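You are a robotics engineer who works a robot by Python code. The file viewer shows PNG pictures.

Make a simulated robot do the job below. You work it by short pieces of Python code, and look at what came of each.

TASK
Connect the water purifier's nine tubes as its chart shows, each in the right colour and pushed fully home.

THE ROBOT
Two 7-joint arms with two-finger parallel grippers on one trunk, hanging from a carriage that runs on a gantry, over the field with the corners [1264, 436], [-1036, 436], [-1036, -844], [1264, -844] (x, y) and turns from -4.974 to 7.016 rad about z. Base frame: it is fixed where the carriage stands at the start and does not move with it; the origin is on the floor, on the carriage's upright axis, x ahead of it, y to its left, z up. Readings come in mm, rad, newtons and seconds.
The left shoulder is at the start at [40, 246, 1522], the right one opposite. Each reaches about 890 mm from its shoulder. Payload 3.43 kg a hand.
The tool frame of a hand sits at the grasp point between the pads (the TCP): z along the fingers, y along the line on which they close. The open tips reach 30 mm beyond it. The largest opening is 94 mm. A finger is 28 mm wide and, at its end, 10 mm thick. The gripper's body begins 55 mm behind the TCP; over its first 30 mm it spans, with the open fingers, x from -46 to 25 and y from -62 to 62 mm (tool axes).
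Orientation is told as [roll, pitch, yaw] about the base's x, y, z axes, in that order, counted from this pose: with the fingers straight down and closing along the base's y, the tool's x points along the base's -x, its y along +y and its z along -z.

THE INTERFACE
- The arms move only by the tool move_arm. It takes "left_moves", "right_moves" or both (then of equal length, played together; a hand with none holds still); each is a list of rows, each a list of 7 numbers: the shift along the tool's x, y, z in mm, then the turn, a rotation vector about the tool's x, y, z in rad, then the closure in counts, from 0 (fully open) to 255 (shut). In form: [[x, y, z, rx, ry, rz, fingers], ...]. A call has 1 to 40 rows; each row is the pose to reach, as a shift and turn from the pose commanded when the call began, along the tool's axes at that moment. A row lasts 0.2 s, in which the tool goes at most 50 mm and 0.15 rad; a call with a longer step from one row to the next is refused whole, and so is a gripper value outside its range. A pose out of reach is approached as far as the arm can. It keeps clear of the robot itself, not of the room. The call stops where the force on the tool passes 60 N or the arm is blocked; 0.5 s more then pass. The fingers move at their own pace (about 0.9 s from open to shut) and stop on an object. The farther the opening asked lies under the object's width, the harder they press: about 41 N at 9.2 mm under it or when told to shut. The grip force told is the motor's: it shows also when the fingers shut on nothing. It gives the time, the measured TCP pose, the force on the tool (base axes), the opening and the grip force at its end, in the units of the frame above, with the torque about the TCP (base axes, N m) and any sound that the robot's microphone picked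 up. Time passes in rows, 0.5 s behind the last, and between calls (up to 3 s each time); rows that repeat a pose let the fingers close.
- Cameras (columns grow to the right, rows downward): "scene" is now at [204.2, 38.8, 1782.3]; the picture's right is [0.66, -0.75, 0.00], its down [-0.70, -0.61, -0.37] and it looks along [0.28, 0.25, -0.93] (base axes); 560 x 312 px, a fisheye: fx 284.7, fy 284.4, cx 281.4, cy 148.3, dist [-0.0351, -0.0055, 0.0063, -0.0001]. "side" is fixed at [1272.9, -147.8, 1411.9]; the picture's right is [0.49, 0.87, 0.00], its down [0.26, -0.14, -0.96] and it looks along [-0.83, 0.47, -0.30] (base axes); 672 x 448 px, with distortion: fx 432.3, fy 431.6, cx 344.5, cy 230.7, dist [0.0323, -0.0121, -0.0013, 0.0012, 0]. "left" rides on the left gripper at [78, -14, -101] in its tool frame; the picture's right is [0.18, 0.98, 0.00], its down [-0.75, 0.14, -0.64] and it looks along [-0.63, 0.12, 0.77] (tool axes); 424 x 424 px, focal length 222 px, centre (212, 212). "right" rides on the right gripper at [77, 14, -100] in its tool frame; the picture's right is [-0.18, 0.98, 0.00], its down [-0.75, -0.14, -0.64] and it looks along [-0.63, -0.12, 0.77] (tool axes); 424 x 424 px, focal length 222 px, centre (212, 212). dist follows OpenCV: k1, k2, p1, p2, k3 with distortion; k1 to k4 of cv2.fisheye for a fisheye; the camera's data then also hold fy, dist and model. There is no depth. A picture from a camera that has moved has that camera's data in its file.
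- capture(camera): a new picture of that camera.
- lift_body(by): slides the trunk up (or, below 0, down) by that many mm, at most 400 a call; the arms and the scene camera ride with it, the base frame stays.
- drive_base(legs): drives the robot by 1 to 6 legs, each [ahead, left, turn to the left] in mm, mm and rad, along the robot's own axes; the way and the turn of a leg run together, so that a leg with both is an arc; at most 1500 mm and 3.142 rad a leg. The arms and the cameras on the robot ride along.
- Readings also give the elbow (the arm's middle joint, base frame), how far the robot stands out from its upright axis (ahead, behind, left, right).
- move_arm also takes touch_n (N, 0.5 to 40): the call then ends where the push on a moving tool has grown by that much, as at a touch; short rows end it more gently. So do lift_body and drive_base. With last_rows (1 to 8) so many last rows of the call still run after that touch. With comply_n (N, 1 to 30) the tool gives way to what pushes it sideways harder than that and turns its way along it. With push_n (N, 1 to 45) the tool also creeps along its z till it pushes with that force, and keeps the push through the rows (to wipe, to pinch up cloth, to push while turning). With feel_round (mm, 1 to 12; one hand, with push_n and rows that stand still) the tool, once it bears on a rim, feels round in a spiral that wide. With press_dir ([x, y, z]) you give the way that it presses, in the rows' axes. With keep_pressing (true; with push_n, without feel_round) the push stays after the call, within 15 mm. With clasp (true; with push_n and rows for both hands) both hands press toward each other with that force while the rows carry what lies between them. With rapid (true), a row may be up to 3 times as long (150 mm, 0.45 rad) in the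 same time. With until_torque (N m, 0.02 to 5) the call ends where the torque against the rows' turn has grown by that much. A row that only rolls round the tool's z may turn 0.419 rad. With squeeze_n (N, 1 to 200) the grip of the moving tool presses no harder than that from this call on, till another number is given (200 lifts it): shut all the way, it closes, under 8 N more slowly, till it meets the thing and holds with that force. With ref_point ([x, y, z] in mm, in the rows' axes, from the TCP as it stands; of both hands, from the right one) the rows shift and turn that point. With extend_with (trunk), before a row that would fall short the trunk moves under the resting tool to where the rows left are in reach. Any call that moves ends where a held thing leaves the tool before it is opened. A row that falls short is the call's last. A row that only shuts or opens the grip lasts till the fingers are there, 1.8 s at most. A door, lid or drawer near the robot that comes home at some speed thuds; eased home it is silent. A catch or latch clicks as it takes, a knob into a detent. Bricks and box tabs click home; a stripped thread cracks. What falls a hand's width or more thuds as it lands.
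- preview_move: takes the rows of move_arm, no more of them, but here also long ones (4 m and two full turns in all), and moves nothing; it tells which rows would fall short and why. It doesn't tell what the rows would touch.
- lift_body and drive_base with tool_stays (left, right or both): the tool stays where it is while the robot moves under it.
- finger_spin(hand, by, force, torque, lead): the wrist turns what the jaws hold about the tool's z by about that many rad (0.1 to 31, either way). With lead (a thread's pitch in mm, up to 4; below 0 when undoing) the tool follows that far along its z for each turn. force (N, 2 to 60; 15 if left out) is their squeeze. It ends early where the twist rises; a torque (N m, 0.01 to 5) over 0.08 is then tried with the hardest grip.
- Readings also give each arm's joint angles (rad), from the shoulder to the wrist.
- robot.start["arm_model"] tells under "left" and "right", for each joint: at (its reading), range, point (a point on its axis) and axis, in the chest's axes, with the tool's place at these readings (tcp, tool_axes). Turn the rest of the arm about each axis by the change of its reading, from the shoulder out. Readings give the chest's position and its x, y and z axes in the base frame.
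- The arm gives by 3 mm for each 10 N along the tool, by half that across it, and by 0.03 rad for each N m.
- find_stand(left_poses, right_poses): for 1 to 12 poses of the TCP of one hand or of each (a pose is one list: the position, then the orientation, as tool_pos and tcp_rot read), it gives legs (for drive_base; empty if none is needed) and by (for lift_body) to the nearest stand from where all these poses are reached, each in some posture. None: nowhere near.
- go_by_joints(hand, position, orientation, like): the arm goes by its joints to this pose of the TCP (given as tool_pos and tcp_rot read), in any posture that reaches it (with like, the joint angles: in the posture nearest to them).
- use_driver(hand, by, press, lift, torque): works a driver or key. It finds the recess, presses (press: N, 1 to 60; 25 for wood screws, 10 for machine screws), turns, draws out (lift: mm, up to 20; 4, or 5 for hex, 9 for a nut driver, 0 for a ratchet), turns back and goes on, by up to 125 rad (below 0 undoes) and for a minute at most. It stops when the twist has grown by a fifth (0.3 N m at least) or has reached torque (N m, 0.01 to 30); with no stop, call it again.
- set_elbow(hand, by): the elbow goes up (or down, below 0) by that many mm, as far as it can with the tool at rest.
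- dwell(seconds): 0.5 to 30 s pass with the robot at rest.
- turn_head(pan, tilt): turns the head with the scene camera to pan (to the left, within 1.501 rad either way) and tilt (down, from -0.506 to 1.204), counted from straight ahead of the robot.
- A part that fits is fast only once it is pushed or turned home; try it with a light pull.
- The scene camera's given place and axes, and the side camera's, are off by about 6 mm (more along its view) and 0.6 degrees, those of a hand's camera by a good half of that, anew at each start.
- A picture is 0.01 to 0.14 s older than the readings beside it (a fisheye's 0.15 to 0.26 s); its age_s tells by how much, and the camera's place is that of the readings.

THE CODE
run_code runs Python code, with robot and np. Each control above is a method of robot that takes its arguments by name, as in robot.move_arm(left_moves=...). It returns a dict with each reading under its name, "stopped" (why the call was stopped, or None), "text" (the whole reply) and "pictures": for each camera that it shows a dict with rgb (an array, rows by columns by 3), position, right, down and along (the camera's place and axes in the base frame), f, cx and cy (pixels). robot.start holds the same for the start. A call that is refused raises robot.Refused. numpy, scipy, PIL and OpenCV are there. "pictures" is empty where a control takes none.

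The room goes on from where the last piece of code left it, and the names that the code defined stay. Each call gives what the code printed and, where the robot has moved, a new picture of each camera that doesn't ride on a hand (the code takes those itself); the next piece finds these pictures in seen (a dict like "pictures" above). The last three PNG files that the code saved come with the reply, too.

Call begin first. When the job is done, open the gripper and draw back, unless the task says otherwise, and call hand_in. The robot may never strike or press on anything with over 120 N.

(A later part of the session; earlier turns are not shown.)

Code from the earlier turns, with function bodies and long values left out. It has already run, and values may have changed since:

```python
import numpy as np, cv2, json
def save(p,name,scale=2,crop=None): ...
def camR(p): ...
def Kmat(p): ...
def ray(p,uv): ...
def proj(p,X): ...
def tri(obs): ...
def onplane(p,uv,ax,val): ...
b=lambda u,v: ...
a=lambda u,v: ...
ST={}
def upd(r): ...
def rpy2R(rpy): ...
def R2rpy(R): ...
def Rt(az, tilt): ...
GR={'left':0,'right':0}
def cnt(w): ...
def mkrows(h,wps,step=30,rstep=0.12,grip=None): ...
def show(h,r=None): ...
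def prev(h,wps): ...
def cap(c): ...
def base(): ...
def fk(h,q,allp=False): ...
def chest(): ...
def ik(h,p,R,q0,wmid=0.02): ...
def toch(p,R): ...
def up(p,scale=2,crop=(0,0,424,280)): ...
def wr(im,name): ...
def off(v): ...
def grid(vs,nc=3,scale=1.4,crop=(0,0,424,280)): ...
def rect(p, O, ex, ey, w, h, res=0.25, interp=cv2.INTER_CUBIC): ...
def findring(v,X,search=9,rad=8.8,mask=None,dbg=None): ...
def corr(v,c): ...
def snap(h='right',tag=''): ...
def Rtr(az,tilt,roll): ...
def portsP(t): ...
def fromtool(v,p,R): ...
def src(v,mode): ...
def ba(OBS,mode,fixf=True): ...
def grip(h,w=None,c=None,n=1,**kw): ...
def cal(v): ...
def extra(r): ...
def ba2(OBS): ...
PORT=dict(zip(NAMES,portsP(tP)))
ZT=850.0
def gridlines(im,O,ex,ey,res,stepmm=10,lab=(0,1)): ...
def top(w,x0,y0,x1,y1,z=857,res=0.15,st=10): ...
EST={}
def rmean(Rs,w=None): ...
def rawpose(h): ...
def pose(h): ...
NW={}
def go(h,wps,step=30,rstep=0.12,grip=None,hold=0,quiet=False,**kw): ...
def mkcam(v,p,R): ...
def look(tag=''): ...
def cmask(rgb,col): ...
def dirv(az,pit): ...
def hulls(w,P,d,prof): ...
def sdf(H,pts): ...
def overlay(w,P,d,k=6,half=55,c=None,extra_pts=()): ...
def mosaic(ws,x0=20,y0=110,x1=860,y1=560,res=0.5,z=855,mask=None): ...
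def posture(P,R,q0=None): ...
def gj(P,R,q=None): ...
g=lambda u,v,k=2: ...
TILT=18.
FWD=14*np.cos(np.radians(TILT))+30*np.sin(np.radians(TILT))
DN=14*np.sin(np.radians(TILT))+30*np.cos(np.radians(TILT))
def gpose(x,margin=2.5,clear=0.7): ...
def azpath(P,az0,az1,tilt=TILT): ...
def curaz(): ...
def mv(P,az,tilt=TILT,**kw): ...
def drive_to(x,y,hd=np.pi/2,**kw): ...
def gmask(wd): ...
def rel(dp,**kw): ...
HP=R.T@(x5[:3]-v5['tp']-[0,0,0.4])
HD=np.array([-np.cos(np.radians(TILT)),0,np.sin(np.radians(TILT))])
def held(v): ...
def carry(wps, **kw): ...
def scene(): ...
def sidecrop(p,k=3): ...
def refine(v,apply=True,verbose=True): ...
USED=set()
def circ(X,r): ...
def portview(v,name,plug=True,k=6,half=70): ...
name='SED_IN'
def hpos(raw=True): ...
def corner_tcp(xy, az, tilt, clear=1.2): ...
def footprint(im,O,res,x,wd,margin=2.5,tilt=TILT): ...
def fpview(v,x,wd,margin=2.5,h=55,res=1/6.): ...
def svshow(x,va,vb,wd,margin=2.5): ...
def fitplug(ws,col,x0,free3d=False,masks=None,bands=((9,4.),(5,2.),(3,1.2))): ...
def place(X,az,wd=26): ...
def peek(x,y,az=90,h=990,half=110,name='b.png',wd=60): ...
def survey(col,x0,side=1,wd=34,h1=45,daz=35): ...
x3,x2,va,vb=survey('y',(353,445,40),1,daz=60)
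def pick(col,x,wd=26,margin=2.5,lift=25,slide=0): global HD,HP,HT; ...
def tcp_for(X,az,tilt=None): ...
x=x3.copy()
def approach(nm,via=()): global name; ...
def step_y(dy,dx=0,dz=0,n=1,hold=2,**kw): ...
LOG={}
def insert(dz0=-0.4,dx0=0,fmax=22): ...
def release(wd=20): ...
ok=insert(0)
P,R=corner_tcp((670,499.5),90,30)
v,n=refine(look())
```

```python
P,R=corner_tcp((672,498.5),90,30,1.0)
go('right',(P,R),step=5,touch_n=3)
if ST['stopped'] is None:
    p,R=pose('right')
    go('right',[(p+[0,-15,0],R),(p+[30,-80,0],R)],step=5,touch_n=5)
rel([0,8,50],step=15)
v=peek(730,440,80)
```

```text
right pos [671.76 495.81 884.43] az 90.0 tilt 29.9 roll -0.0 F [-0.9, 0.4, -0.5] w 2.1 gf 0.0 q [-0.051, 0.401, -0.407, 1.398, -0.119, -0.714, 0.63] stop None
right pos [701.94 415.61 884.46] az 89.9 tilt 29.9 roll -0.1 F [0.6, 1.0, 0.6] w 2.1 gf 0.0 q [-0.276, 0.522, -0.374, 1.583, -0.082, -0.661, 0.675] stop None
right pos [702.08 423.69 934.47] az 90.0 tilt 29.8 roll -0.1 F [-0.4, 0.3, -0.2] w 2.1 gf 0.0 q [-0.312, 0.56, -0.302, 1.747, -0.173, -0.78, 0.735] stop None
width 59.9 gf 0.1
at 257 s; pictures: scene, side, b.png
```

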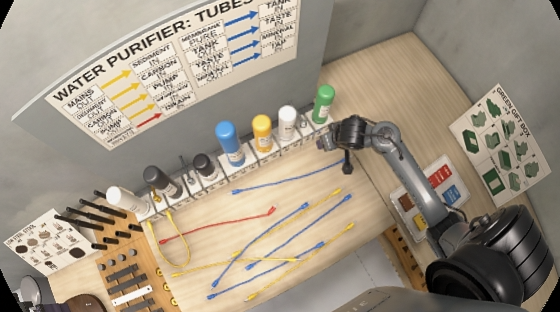

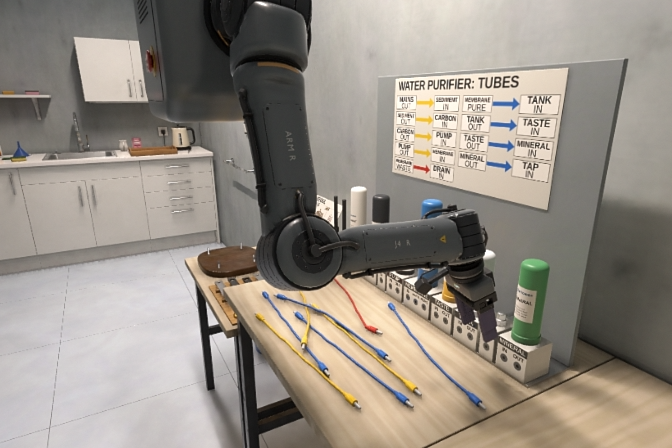

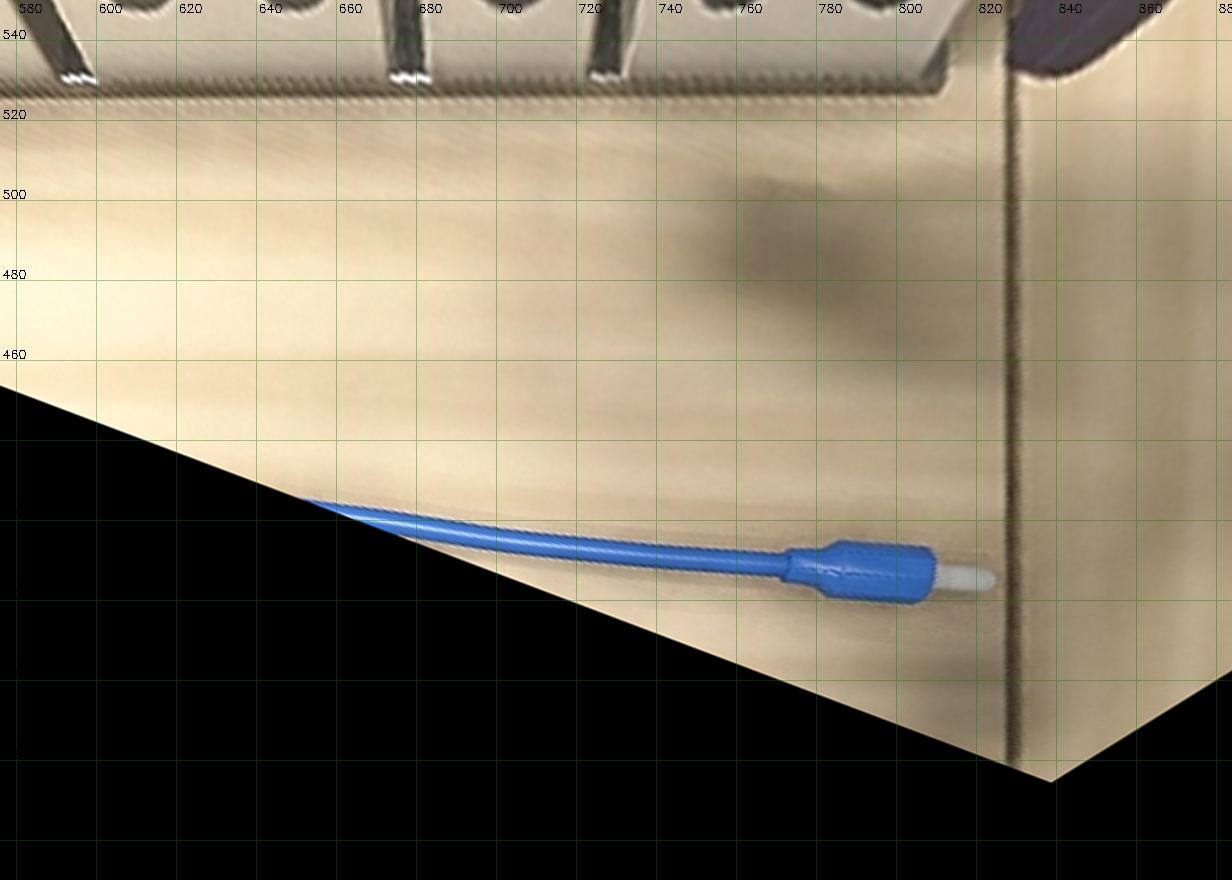

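```python
x3,x2,va,vb=survey('b',(807,406,-3),1,daz=55)
svshow(x3,va,vb,26);import shutil;shutil.copy('a.png','c.png')
ok=abs(x3[4])<4 and pick('b',x2,26,3.0)
print(ok)
if ok: v=approach('MIN_OUT',[([830,400,900],15),([800,450,905],65)])
```

```text
width 34.1 gf 0.2
right pos [785.67 406.71 911.57] az -5.0 tilt 17.9 roll 0.0 F [0.6, -0.8, 0.6] w 34.1 gf 0.0 q [-0.129, 0.293, -0.131, 1.51, 0.18, -1.414, 1.642] stop None
view a [805.45 404.58 856.1   -4.95  -0.  ] 0.10 
3d     [804.85 404.01 857.28  -4.91  -0.46] 0.10 
flat b [806.28 403.64 856.1   -5.05  -0.  ] 0.10
width 26.2 gf 0.0
low fit [806.41 403.64 856.1   -4.73  -0.  ] 0.09
  >> stopped in row 10 (right hand): the force on the tool changed by as much as was asked; the commanded pose now lies on the row's line, as far along as the tool got
touch z 882.8 (table at 882.9)
last fit [806.53 404.18 856.1   -4.36  -0.  ] 0.10
HP [-16.04  -1.11  33.77] margin 3.1
width 12.3 gf 40.8
right pos [780.99 406.85 908.4 ] az -4.6 tilt 18.0 roll 0.2 F [-1.0, 0.5, -0.6] w 12.3 gf 40.8 q [-0.127, 0.305, -0.155, 1.501, 0.152, -1.4, 1.688] stop None
True
right pos [784.55 478.29 913.38] az 90.0 tilt 18.0 roll -0.0 F [-0.6, 0.3, -0.4] w 12.2 gf 40.6 q [-0.031, 0.517, -0.115, 1.389, -0.674, -0.824, 0.833] stop None
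rings [('TANK_OUT', [-0.0, -0.2]), ('TAP', [0.2, -0.1])] shift [-0.19  0.21  0.03]
plug-port [  0.61 -22.54  -0.12] [ 0.  1. -0.]
at 274 s; pictures: scene, side, c.png, a.png, b.png
```

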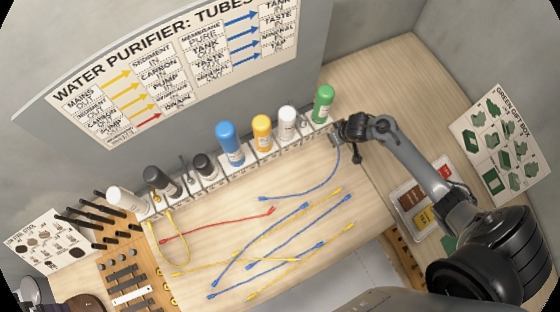

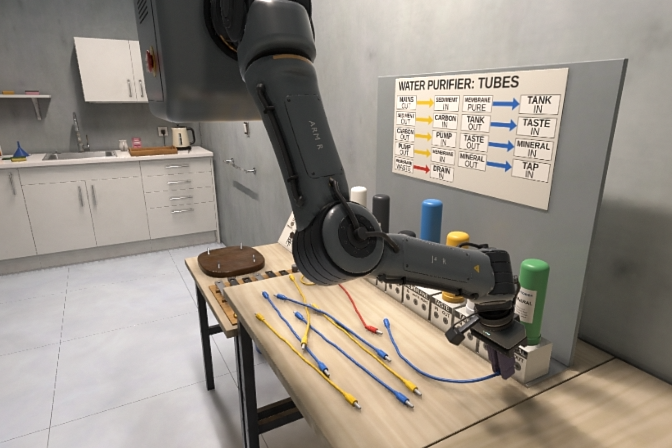

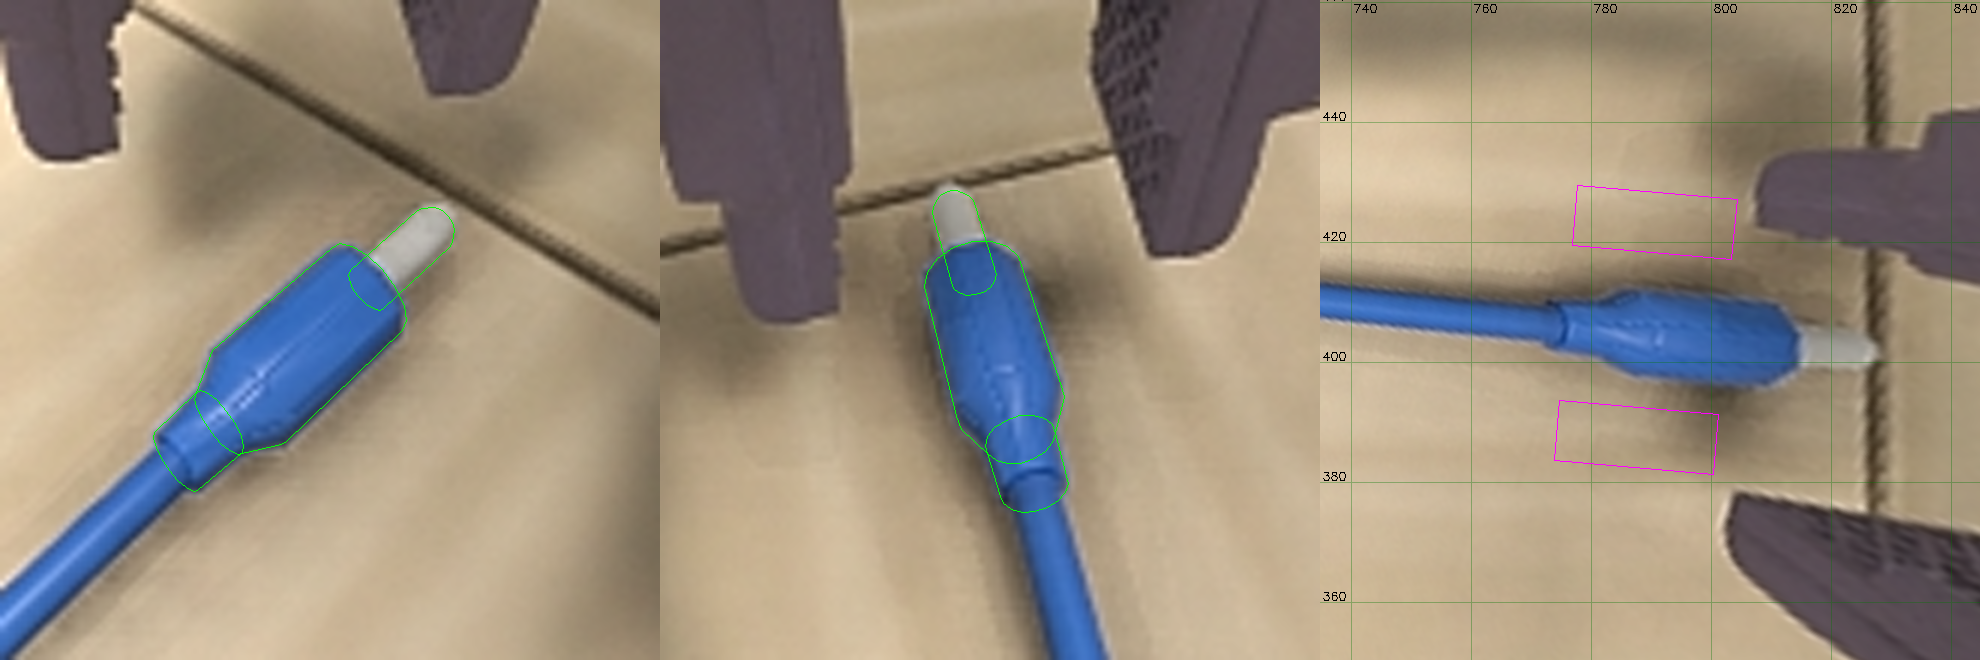

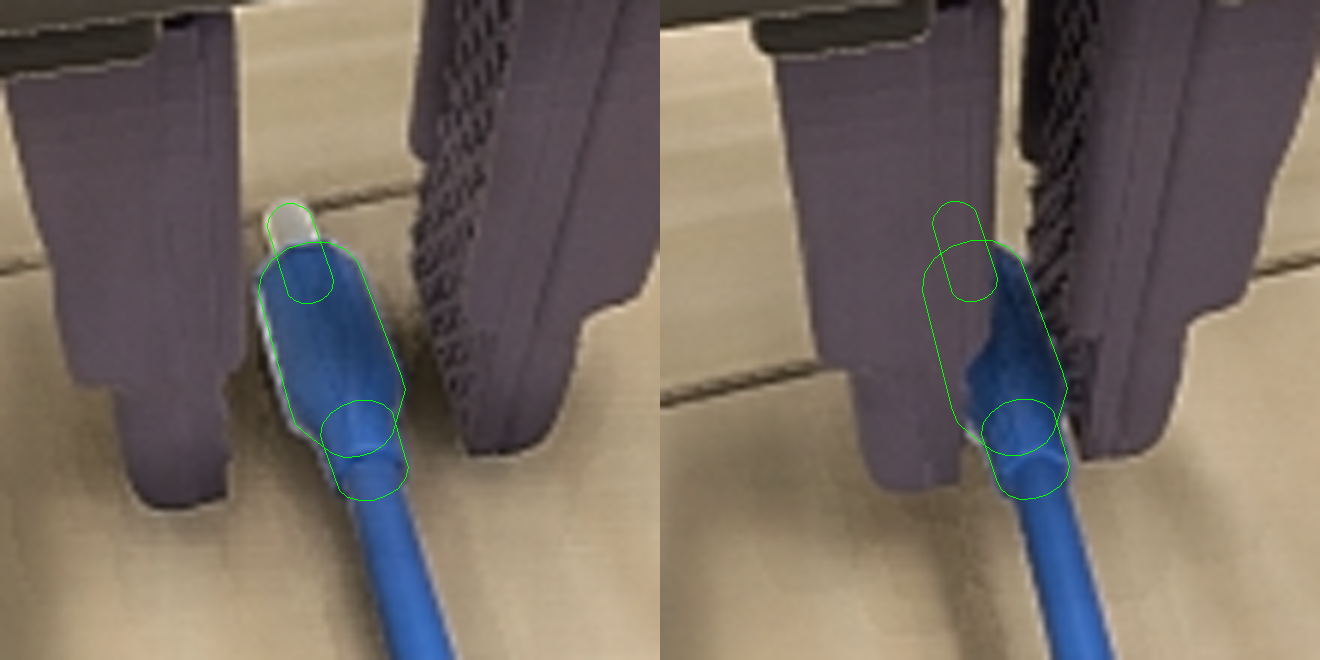

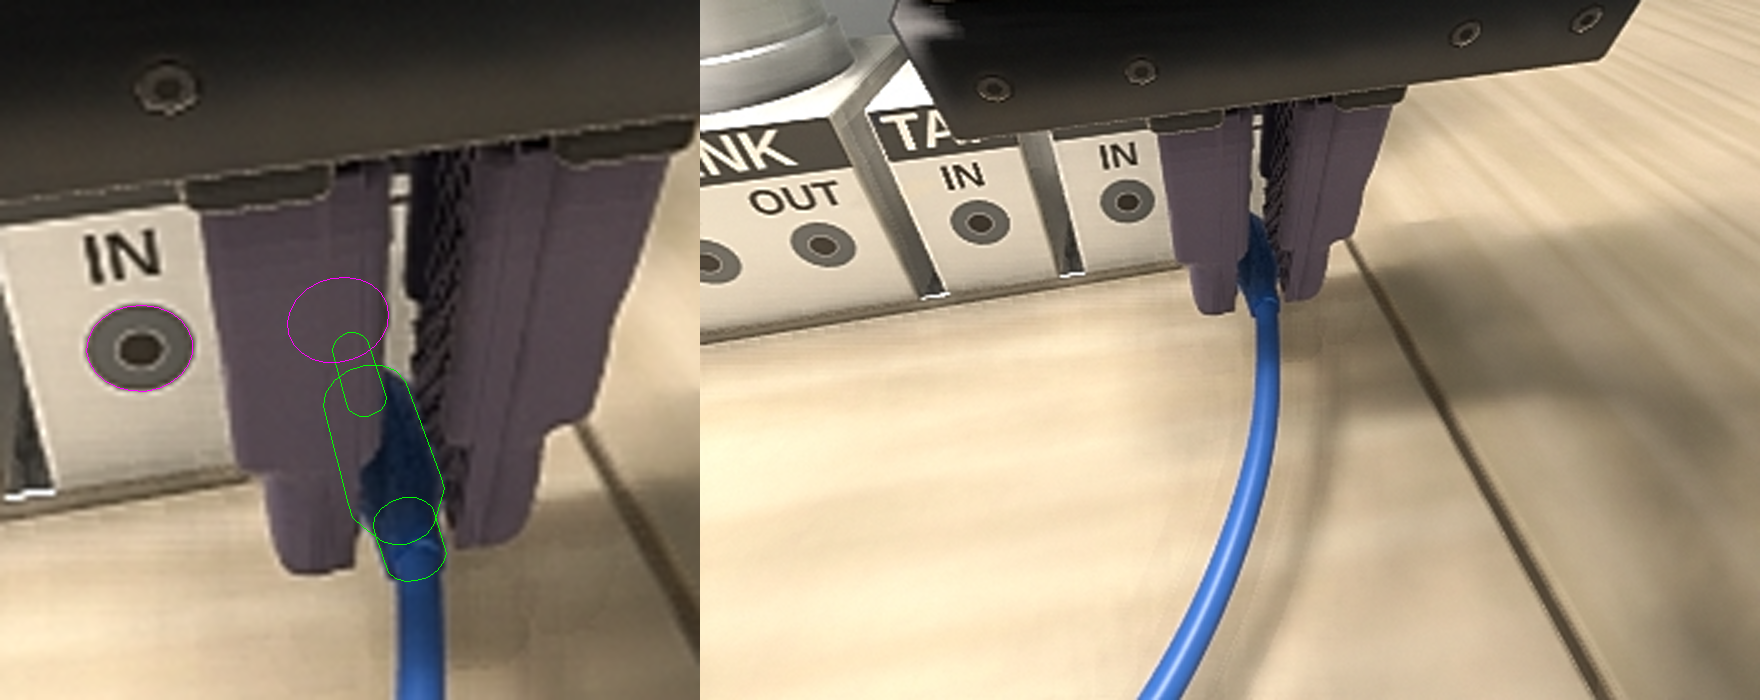

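```python
ok=insert(-0.5)
ZP=856.6
if ok:
    release()
    v=peek(500,420,110)
```

```text
rel [ -0.2 -16.4  -0.4] F [-0.4, 0.8, -1.4] Tx 0.01 w 12.2
  rel [ -0.7 -15.5   0.8] F [-0.2, -0.2, -0.3] Tx 0.01 w 12.2
  rel [  0.6 -13.   -0.2] F [0.3, -1.3, -0.2] Tx -0.03 w 12.2
  rel [  1.4 -10.   -1.7] F [2.8, -1.6, -1.6] Tx -0.1 w 12.2
  rel [  0.4 -10.1  -1.5] F [1.7, -3.2, -1.7] Tx -0.12 w 12.2
  rel [ 1.3 -8.6 -0.4] F [1.1, -3.0, -0.7] Tx -0.07 w 12.2
  rel [ 0.8 -4.  -1.6] F [0.7, -3.9, 0.1] Tx -0.09 w 12.2
  rel [ 0.7 -4.8 -1.7] F [1.2, -7.3, 0.3] Tx -0.11 w 12.2
  rel [ 0.8 -3.3 -1.2] F [1.1, -9.3, 3.3] Tx -0.13 w 12.2
  rel [ 0.4 -1.  -1.2] F [1.1, -8.9, 1.4] Tx -0.15 w 12.2
  rel [ 1.1  1.5 -2.2] F [1.7, -8.9, 3.0] Tx -0.12 w 12.2 heard: snap
  rel [ 1.2  1.8 -2.1] F [-0.1, -10.8, 3.5] Tx -0.15 w 12.2
  rel [ 1.2  1.8 -2.2] F [1.0, -14.6, 4.3] Tx -0.12 w 12.2
  rel [ 1.2  1.8 -2.3] F [0.0, -4.6, 1.3] Tx -0.05 w 12.2
  rel [ 1.1  1.8 -2.3] F [0.7, -0.1, -0.5] Tx -0.03 w 12.2
  rel [ 1.2  1.8 -2.3] F [1.3, 6.5, -4.4] Tx 0.0 w 12.2
  rel [ 1.2  1.8 -2.2] F [0.4, -0.4, -0.5] Tx 0.04 w 12.2
SNAP; depth 1.8; pull 6.5 N moved 0.0
width 19.9 gf 0.0
width 59.8 gf 0.0
at 293 s; pictures: scene, side, b.png
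```

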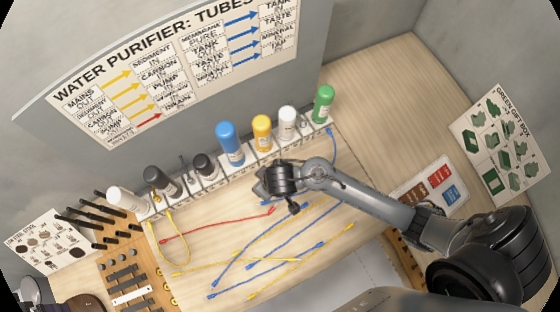

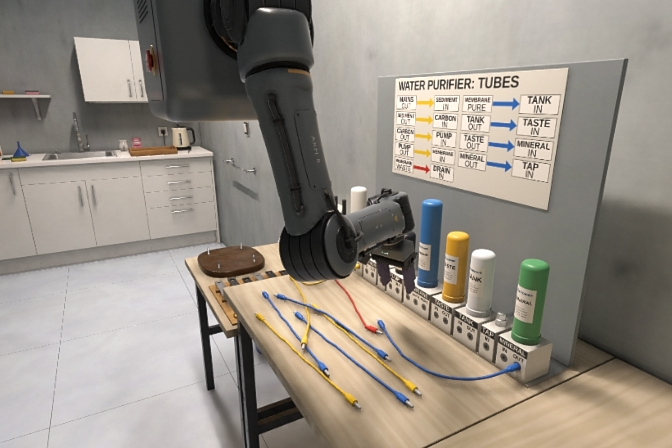

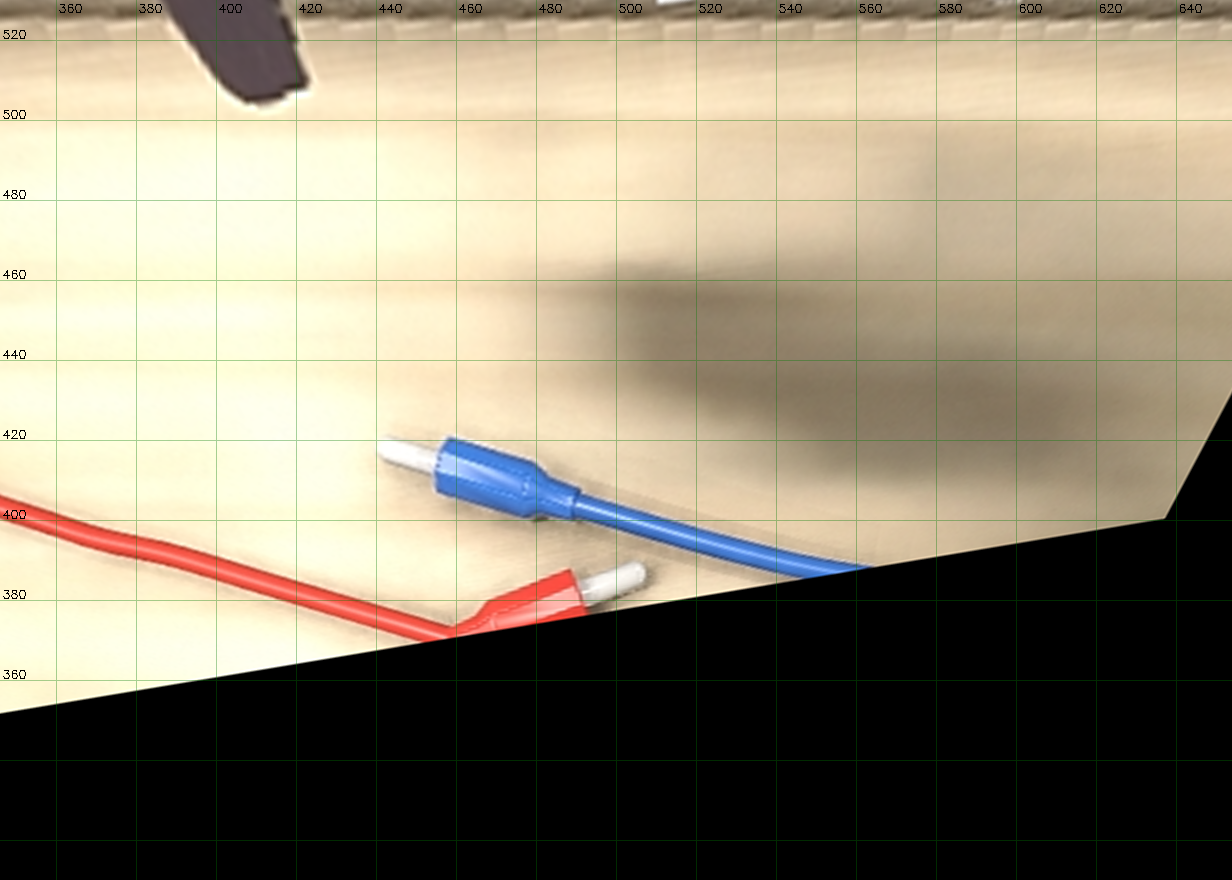

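```python
x3,x2,va,vb=survey('b',(456,414,163),-1,daz=55)
svshow(x2,va,vb,20,3)
```

```text
width 34.1 gf 0.1
right pos [477.1  407.49 911.21] az 163.1 tilt 18.1 roll -0.1 F [-0.6, 0.3, 0.3] w 34.1 gf 0.1 q [0.3, 0.449, -0.93, 1.464, -0.845, -0.728, 0.452] stop None
view a [457.96 413.49 856.6  163.02   0.  ] 0.10 
3d     [458.19 412.17 858.1  162.4   -2.  ] 0.14 
flat b [456.27 412.78 856.6  163.2   -0.  ] 0.12
at 298 s; pictures: scene, side, a.png
```

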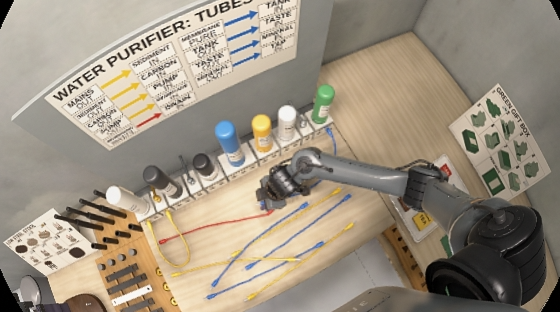

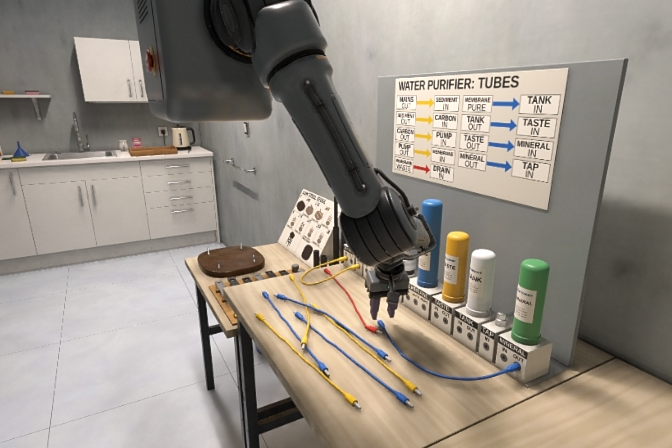

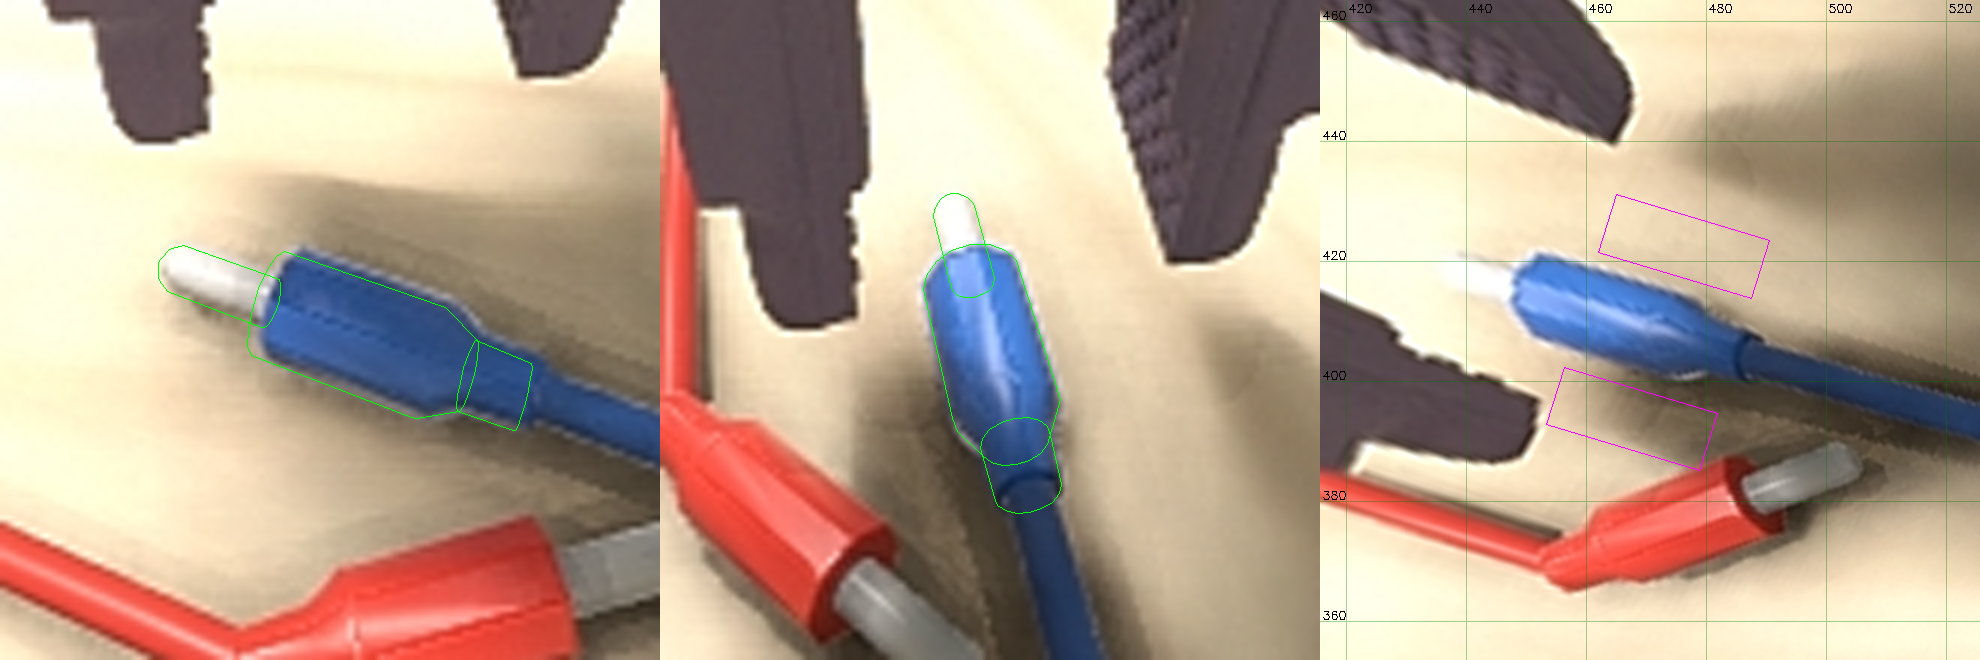

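```python
ok=pick('b',x2,19,3.3)
print(ok)
if ok: v=approach('TAP',[([500,440,905],150),([620,465,905],110)])
```

```text
width 19.1 gf 0.0
low fit [456.06 412.51 856.6  164.26  -0.  ] 0.14
  >> stopped in row 10 (right hand): the force on the tool changed by as much as was asked; the commanded pose now lies on the row's line, as far along as the tool got
touch z 883.0 (table at 882.9)
last fit [455.73 412.35 856.6  164.59  -0.  ] 0.16
HP [-16.35  -0.53  33.37] margin 1.8
width 12.2 gf 40.7
right pos [480.84 403.8  908.23] az 164.1 tilt 18.1 roll 0.2 F [-0.1, 0.1, -0.1] w 12.2 gf 40.9 q [0.295, 0.456, -0.93, 1.457, -0.846, -0.712, 0.436] stop None
True
right pos [702.09 477.6  912.93] az 90.1 tilt 18.0 roll 0.1 F [0.0, 1.2, 0.4] w 12.2 gf 41.3 q [0.072, 0.602, -0.492, 1.47, -0.597, -0.84, 1.134] stop None
rings [('TASTE_OUT', [0.9, -0.4]), ('TANK_IN', [1.0, -0.4]), ('TANK_OUT', [1.1, -0.4])] shift [-1.02  0.11  0.3 ]
plug-port [ -1.14 -22.97   0.51] [-0.  1.  0.]
at 309 s; pictures: scene, side, a.png, b.png
```

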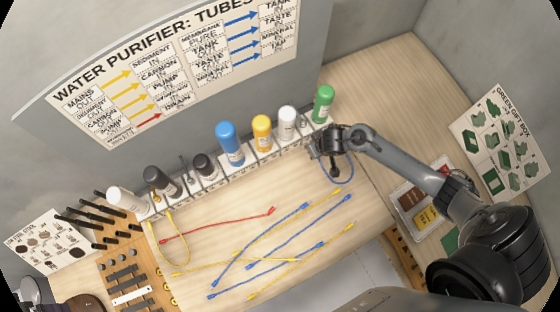

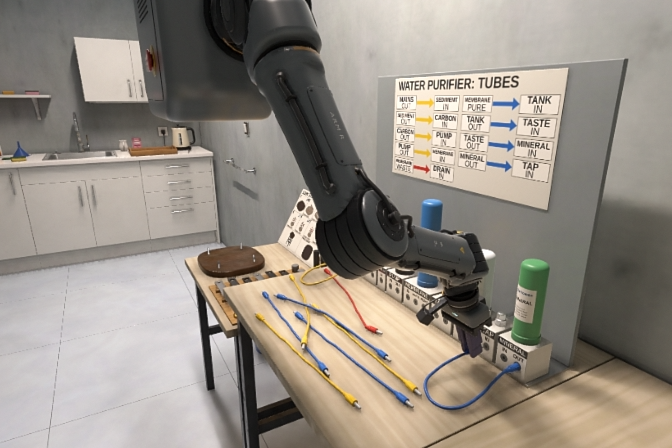

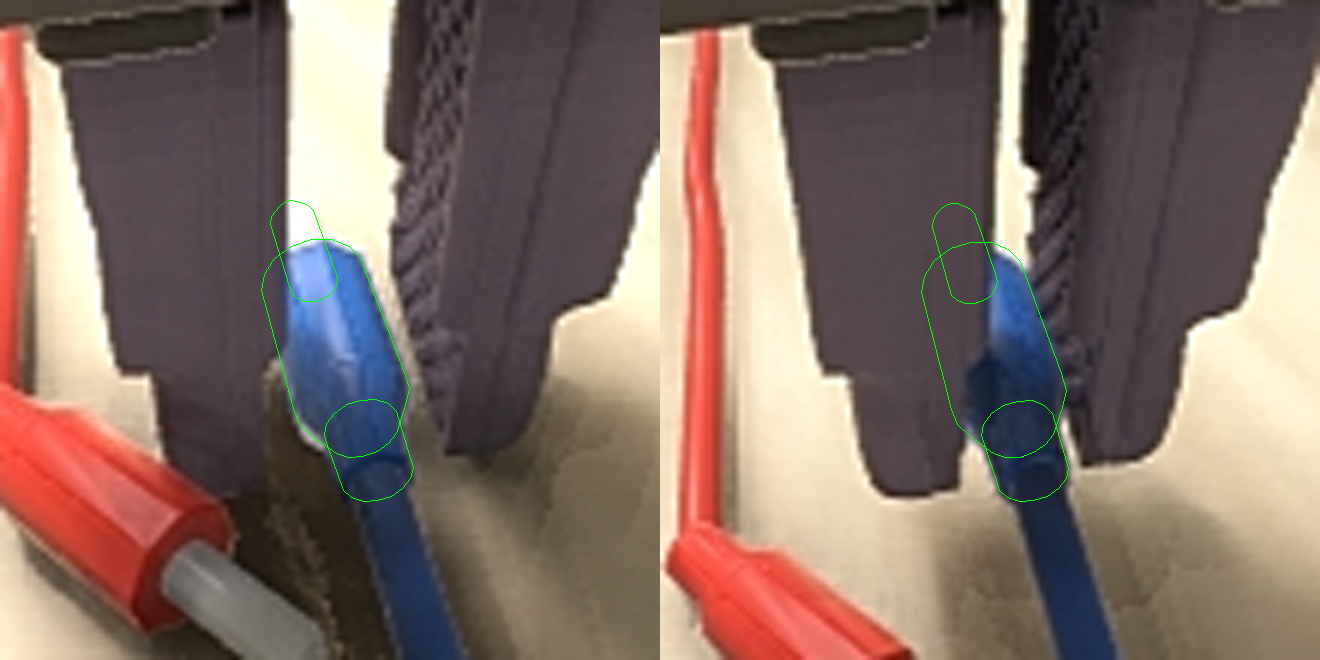

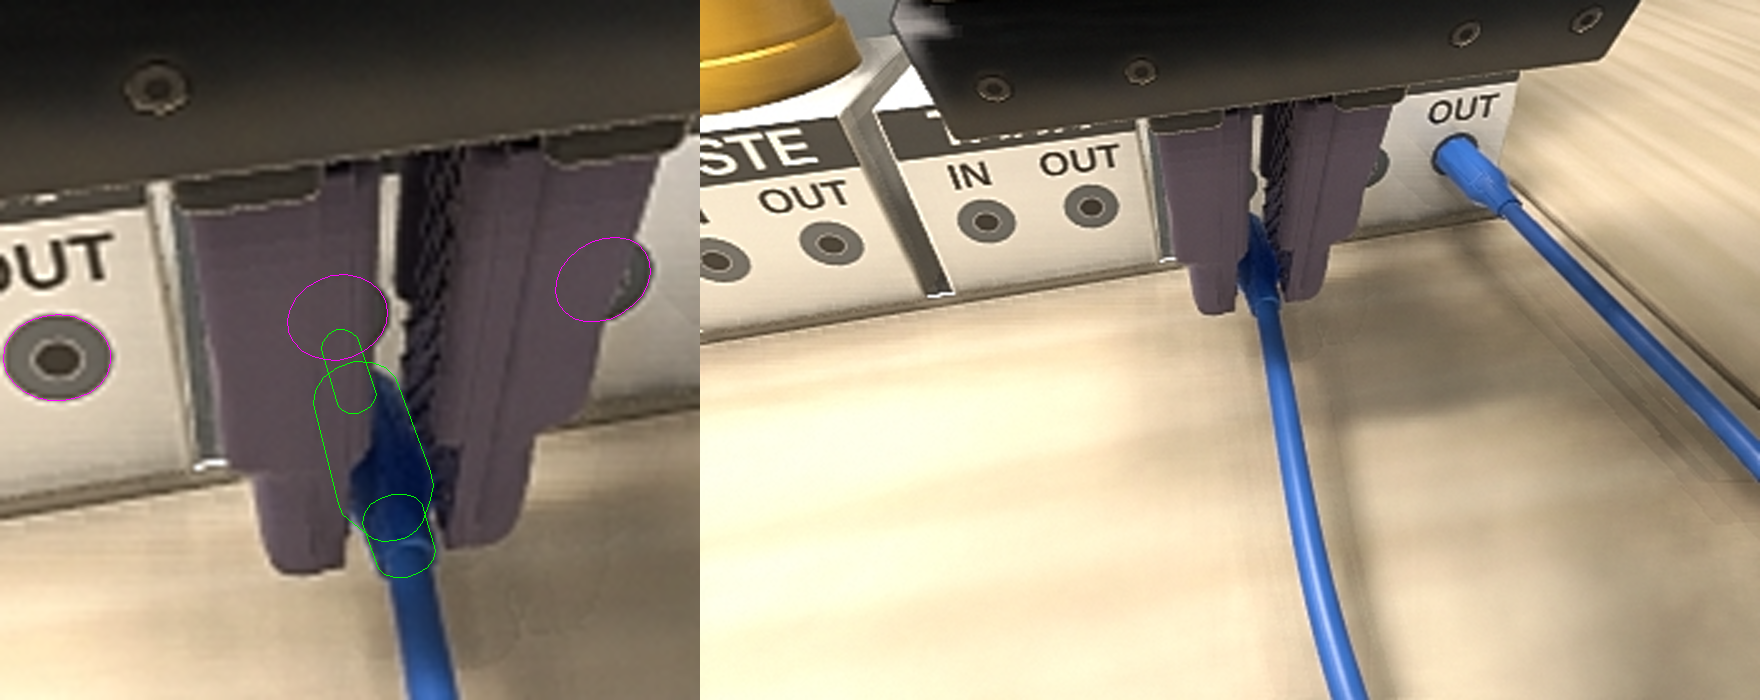

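```python
ok=insert(-0.4)
def remap(xs=(700,560,420,280,150),ys=(400,290),h=1030):
    ws=[]
    grip('right',94) if pose('right')[0][1]<440 else None
    for j,y in enumerate(ys):
        for x in (xs if j%2==0 else xs[::-1]):
            mv([x,y,h],90,5,quiet=True,step=45);ws.append(look())
    return ws
if ok:
    release()
    mv([700,400,1000],90,quiet=True)
    drive_to(200,-30)
    OV=remap(xs=(740,580,420,270,140),ys=(430,310),h=1020)
    wr(mosaic(OV),'b.png');show('right')
```

```text
rel [  1.2 -16.3  -0.2] F [0.2, 0.1, 0.5] Tx 0.04 w 12.2
  rel [ -0.6 -12.7  -0.9] F [0.2, 0.5, -0.5] Tx 0.05 w 12.2
  rel [  0.7 -12.9  -1.6] F [1.3, -0.5, 0.4] Tx 0.03 w 12.2
  rel [  1.3 -10.5  -0.2] F [0.1, -2.3, 2.0] Tx 0.01 w 12.2
  rel [ 0.4 -8.3  1.3] F [0.8, -2.7, 1.6] Tx -0.03 w 12.1
  rel [ 1.1 -6.9  0.5] F [0.3, -2.5, 1.1] Tx -0.02 w 12.1
  rel [ 1.6 -3.6 -0.1] F [0.5, -6.3, 2.8] Tx -0.02 w 12.1
  rel [ 1.3 -3.4 -1.4] F [0.5, -8.2, 3.6] Tx -0.06 w 12.1
  rel [ 1.6 -3.2 -1.3] F [0.4, -9.6, 4.4] Tx -0.01 w 12.1
  rel [ 0.8 -2.3 -0.9] F [-1.4, -11.5, 6.6] Tx -0.06 w 12.1
  rel [ 1.6  1.4 -1.4] F [-0.6, -9.8, 5.3] Tx -0.06 w 12.1 heard: snap
  rel [ 0.7  1.8 -0.6] F [-0.2, -10.2, 4.3] Tx -0.09 w 12.1
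  rel [ 0.7  1.8 -0.5] F [-0.6, -14.2, 5.5] Tx -0.11 w 12.1
  rel [ 0.6  1.7 -0.6] F [-1.2, -3.2, 3.0] Tx -0.08 w 12.1
  rel [ 0.6  1.8 -0.5] F [0.4, -1.9, -1.9] Tx -0.1 w 12.1
  rel [ 0.7  1.8 -0.6] F [0.0, -0.8, -0.6] Tx -0.03 w 12.1
  rel [ 0.5  1.8 -0.5] F [0.8, 5.5, -3.5] Tx -0.01 w 12.1
  rel [ 0.6  1.7 -0.6] F [0.0, -0.3, 0.3] Tx 0.04 w 12.1
SNAP; depth 1.8; pull 5.5 N moved -0.0
width 20.0 gf 0.1
base [202.3  -29.8    1.57] None
width 93.6 gf 0.1
  !! off target by [ 0.5  1.2 -2.9]
right pos [ 739.54  309.85 1019.84] az 90.0 tilt 5.0 roll 0.1 F [0.5, 0.3, 0.3] w 93.6 gf 0.1 q [0.942, 1.407, -1.658, 1.606, -0.778, -0.129, 1.716] stop None
at 343 s; pictures: scene, side, b.png
```

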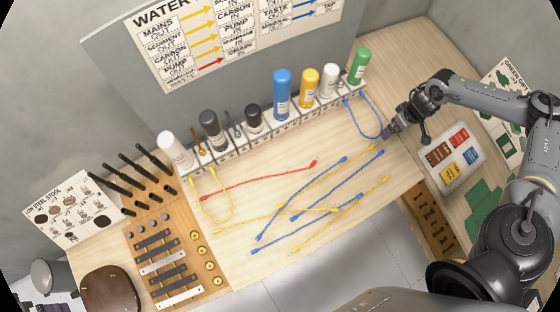

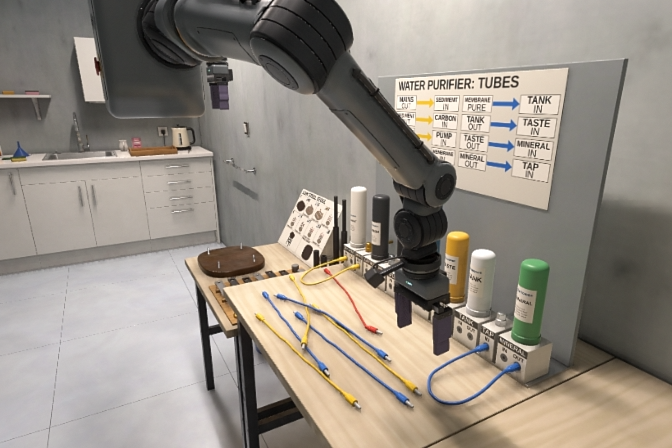

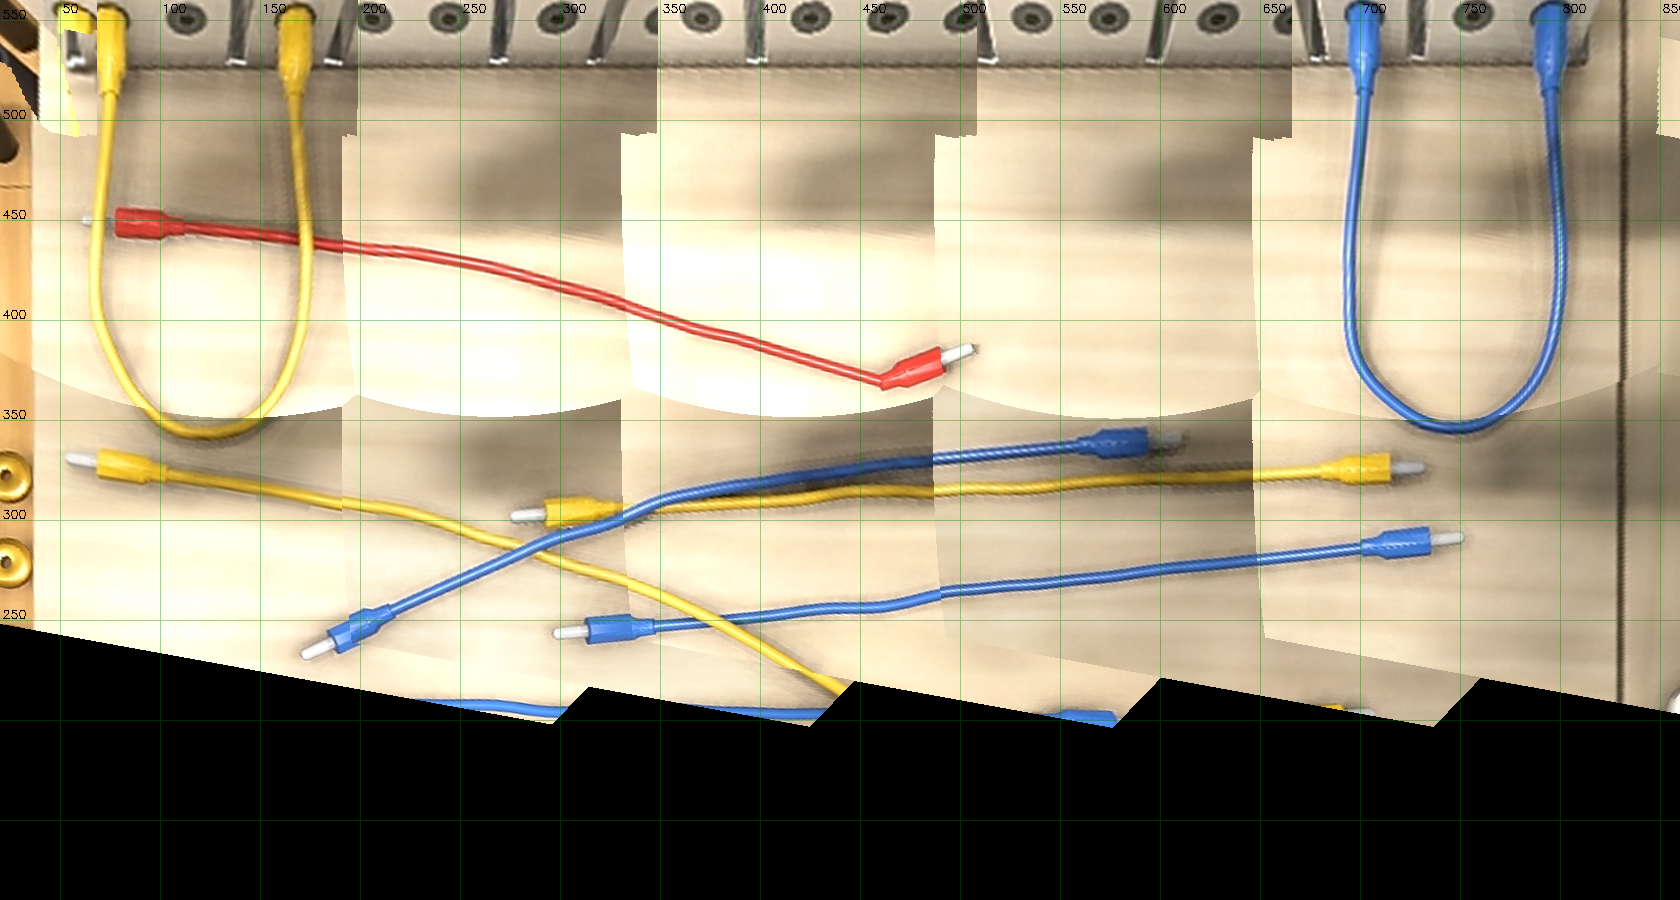

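```python
def home_posture(x=None,y=330):
    b=base();P=np.array([b[0]+246,y,1000.]);R=Rt(90,18)
    mv(P,90,quiet=True,step=45);gj(P,R)
grip('right',34)
home_posture()
drive_to(280,30)
x3,x2,va,vb=survey('r',(490,381,22),1,daz=45)
svshow(x2,va,vb,26,3.3);shutil.copy('a.png','c.png')
ok=abs(x3[4])<5 and pick('r',x2,26,3.3)
if ok:
    carry([([560,410,885],8),([665,425,880],0)],step=15)
    place([665,425],0,30)
    v=peek(260,420,110)
```

```text
width 33.8 gf 0.1
ik [-0.24  0.45 -0.18  1.95 -0.8  -1.18  1.16] err 0.000 margin 0.56
right pos [ 446.8  330.  1000. ] az 90.0 tilt 17.9 roll 0.2 F [0.3, 0.4, 1.0] w 33.8 gf 0.0 q [-0.253, 0.442, -0.168, 1.953, -0.796, -1.183, 1.147] stop None
base [282.2   29.4    1.57] None
right pos [473.1  373.6  911.29] az 20.7 tilt 17.9 roll 0.1 F [0.2, 0.3, -0.5] w 33.8 gf 0.0 q [-0.03, 0.361, -0.782, 1.604, 0.398, -1.443, 1.621] stop None
view a [491.94 380.52 856.6   20.79  -0.  ] 0.10 
3d     [491.94 380.16 857.23  21.09  -1.61] 0.12 
flat b [493.47 380.43 856.6   20.8   -0.  ] 0.09
width 25.9 gf 0.1
low fit [492.81 380.18 856.6   20.32  -0.  ] 0.13
  >> stopped in row 10 (right hand): the force on the tool changed by as much as was asked; the commanded pose now lies on the row's line, as far along as the tool got
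touch z 882.8 (table at 882.9)
last fit [492.11 380.16 856.6   20.84  -0.  ] 0.16
HP [-15.72   0.56  33.13] margin 2.6
width 12.3 gf 41.4
right pos [469.4  370.79 908.51] az 20.5 tilt 18.1 roll -0.1 F [0.7, -0.1, -0.8] w 12.2 gf 41.0 q [-0.016, 0.365, -0.822, 1.592, 0.429, -1.445, 1.627] stop None
right pos [639.09 424.88 906.59] az -0.0 tilt 17.9 roll 0.0 F [-0.1, -0.2, -0.3] w 12.2 gf 40.9 q [-0.052, 0.258, -0.208, 1.433, 0.326, -1.382, 1.468] stop None
right pos [641.1 425.9 883.4] az -0.2 tilt 18.0 roll -0.1 F [0.6, 0.0, 0.1] w 12.2 gf 41.1 q [-0.024, 0.237, -0.211, 1.337, 0.325, -1.316, 1.471] stop stopped in row 7 (right hand): the force on the tool changed by as much as was asked; the commanded pose now lies on the row's line, as far along as the tool got
  >> stopped in row 7 (right hand): the force on the tool changed by as much as was asked; the commanded pose now lies on the row's line, as far along as the tool got
width 30.3 gf 0.0
width 60.2 gf 0.1
at 376 s; pictures: scene, side, c.png, a.png, b.png
```

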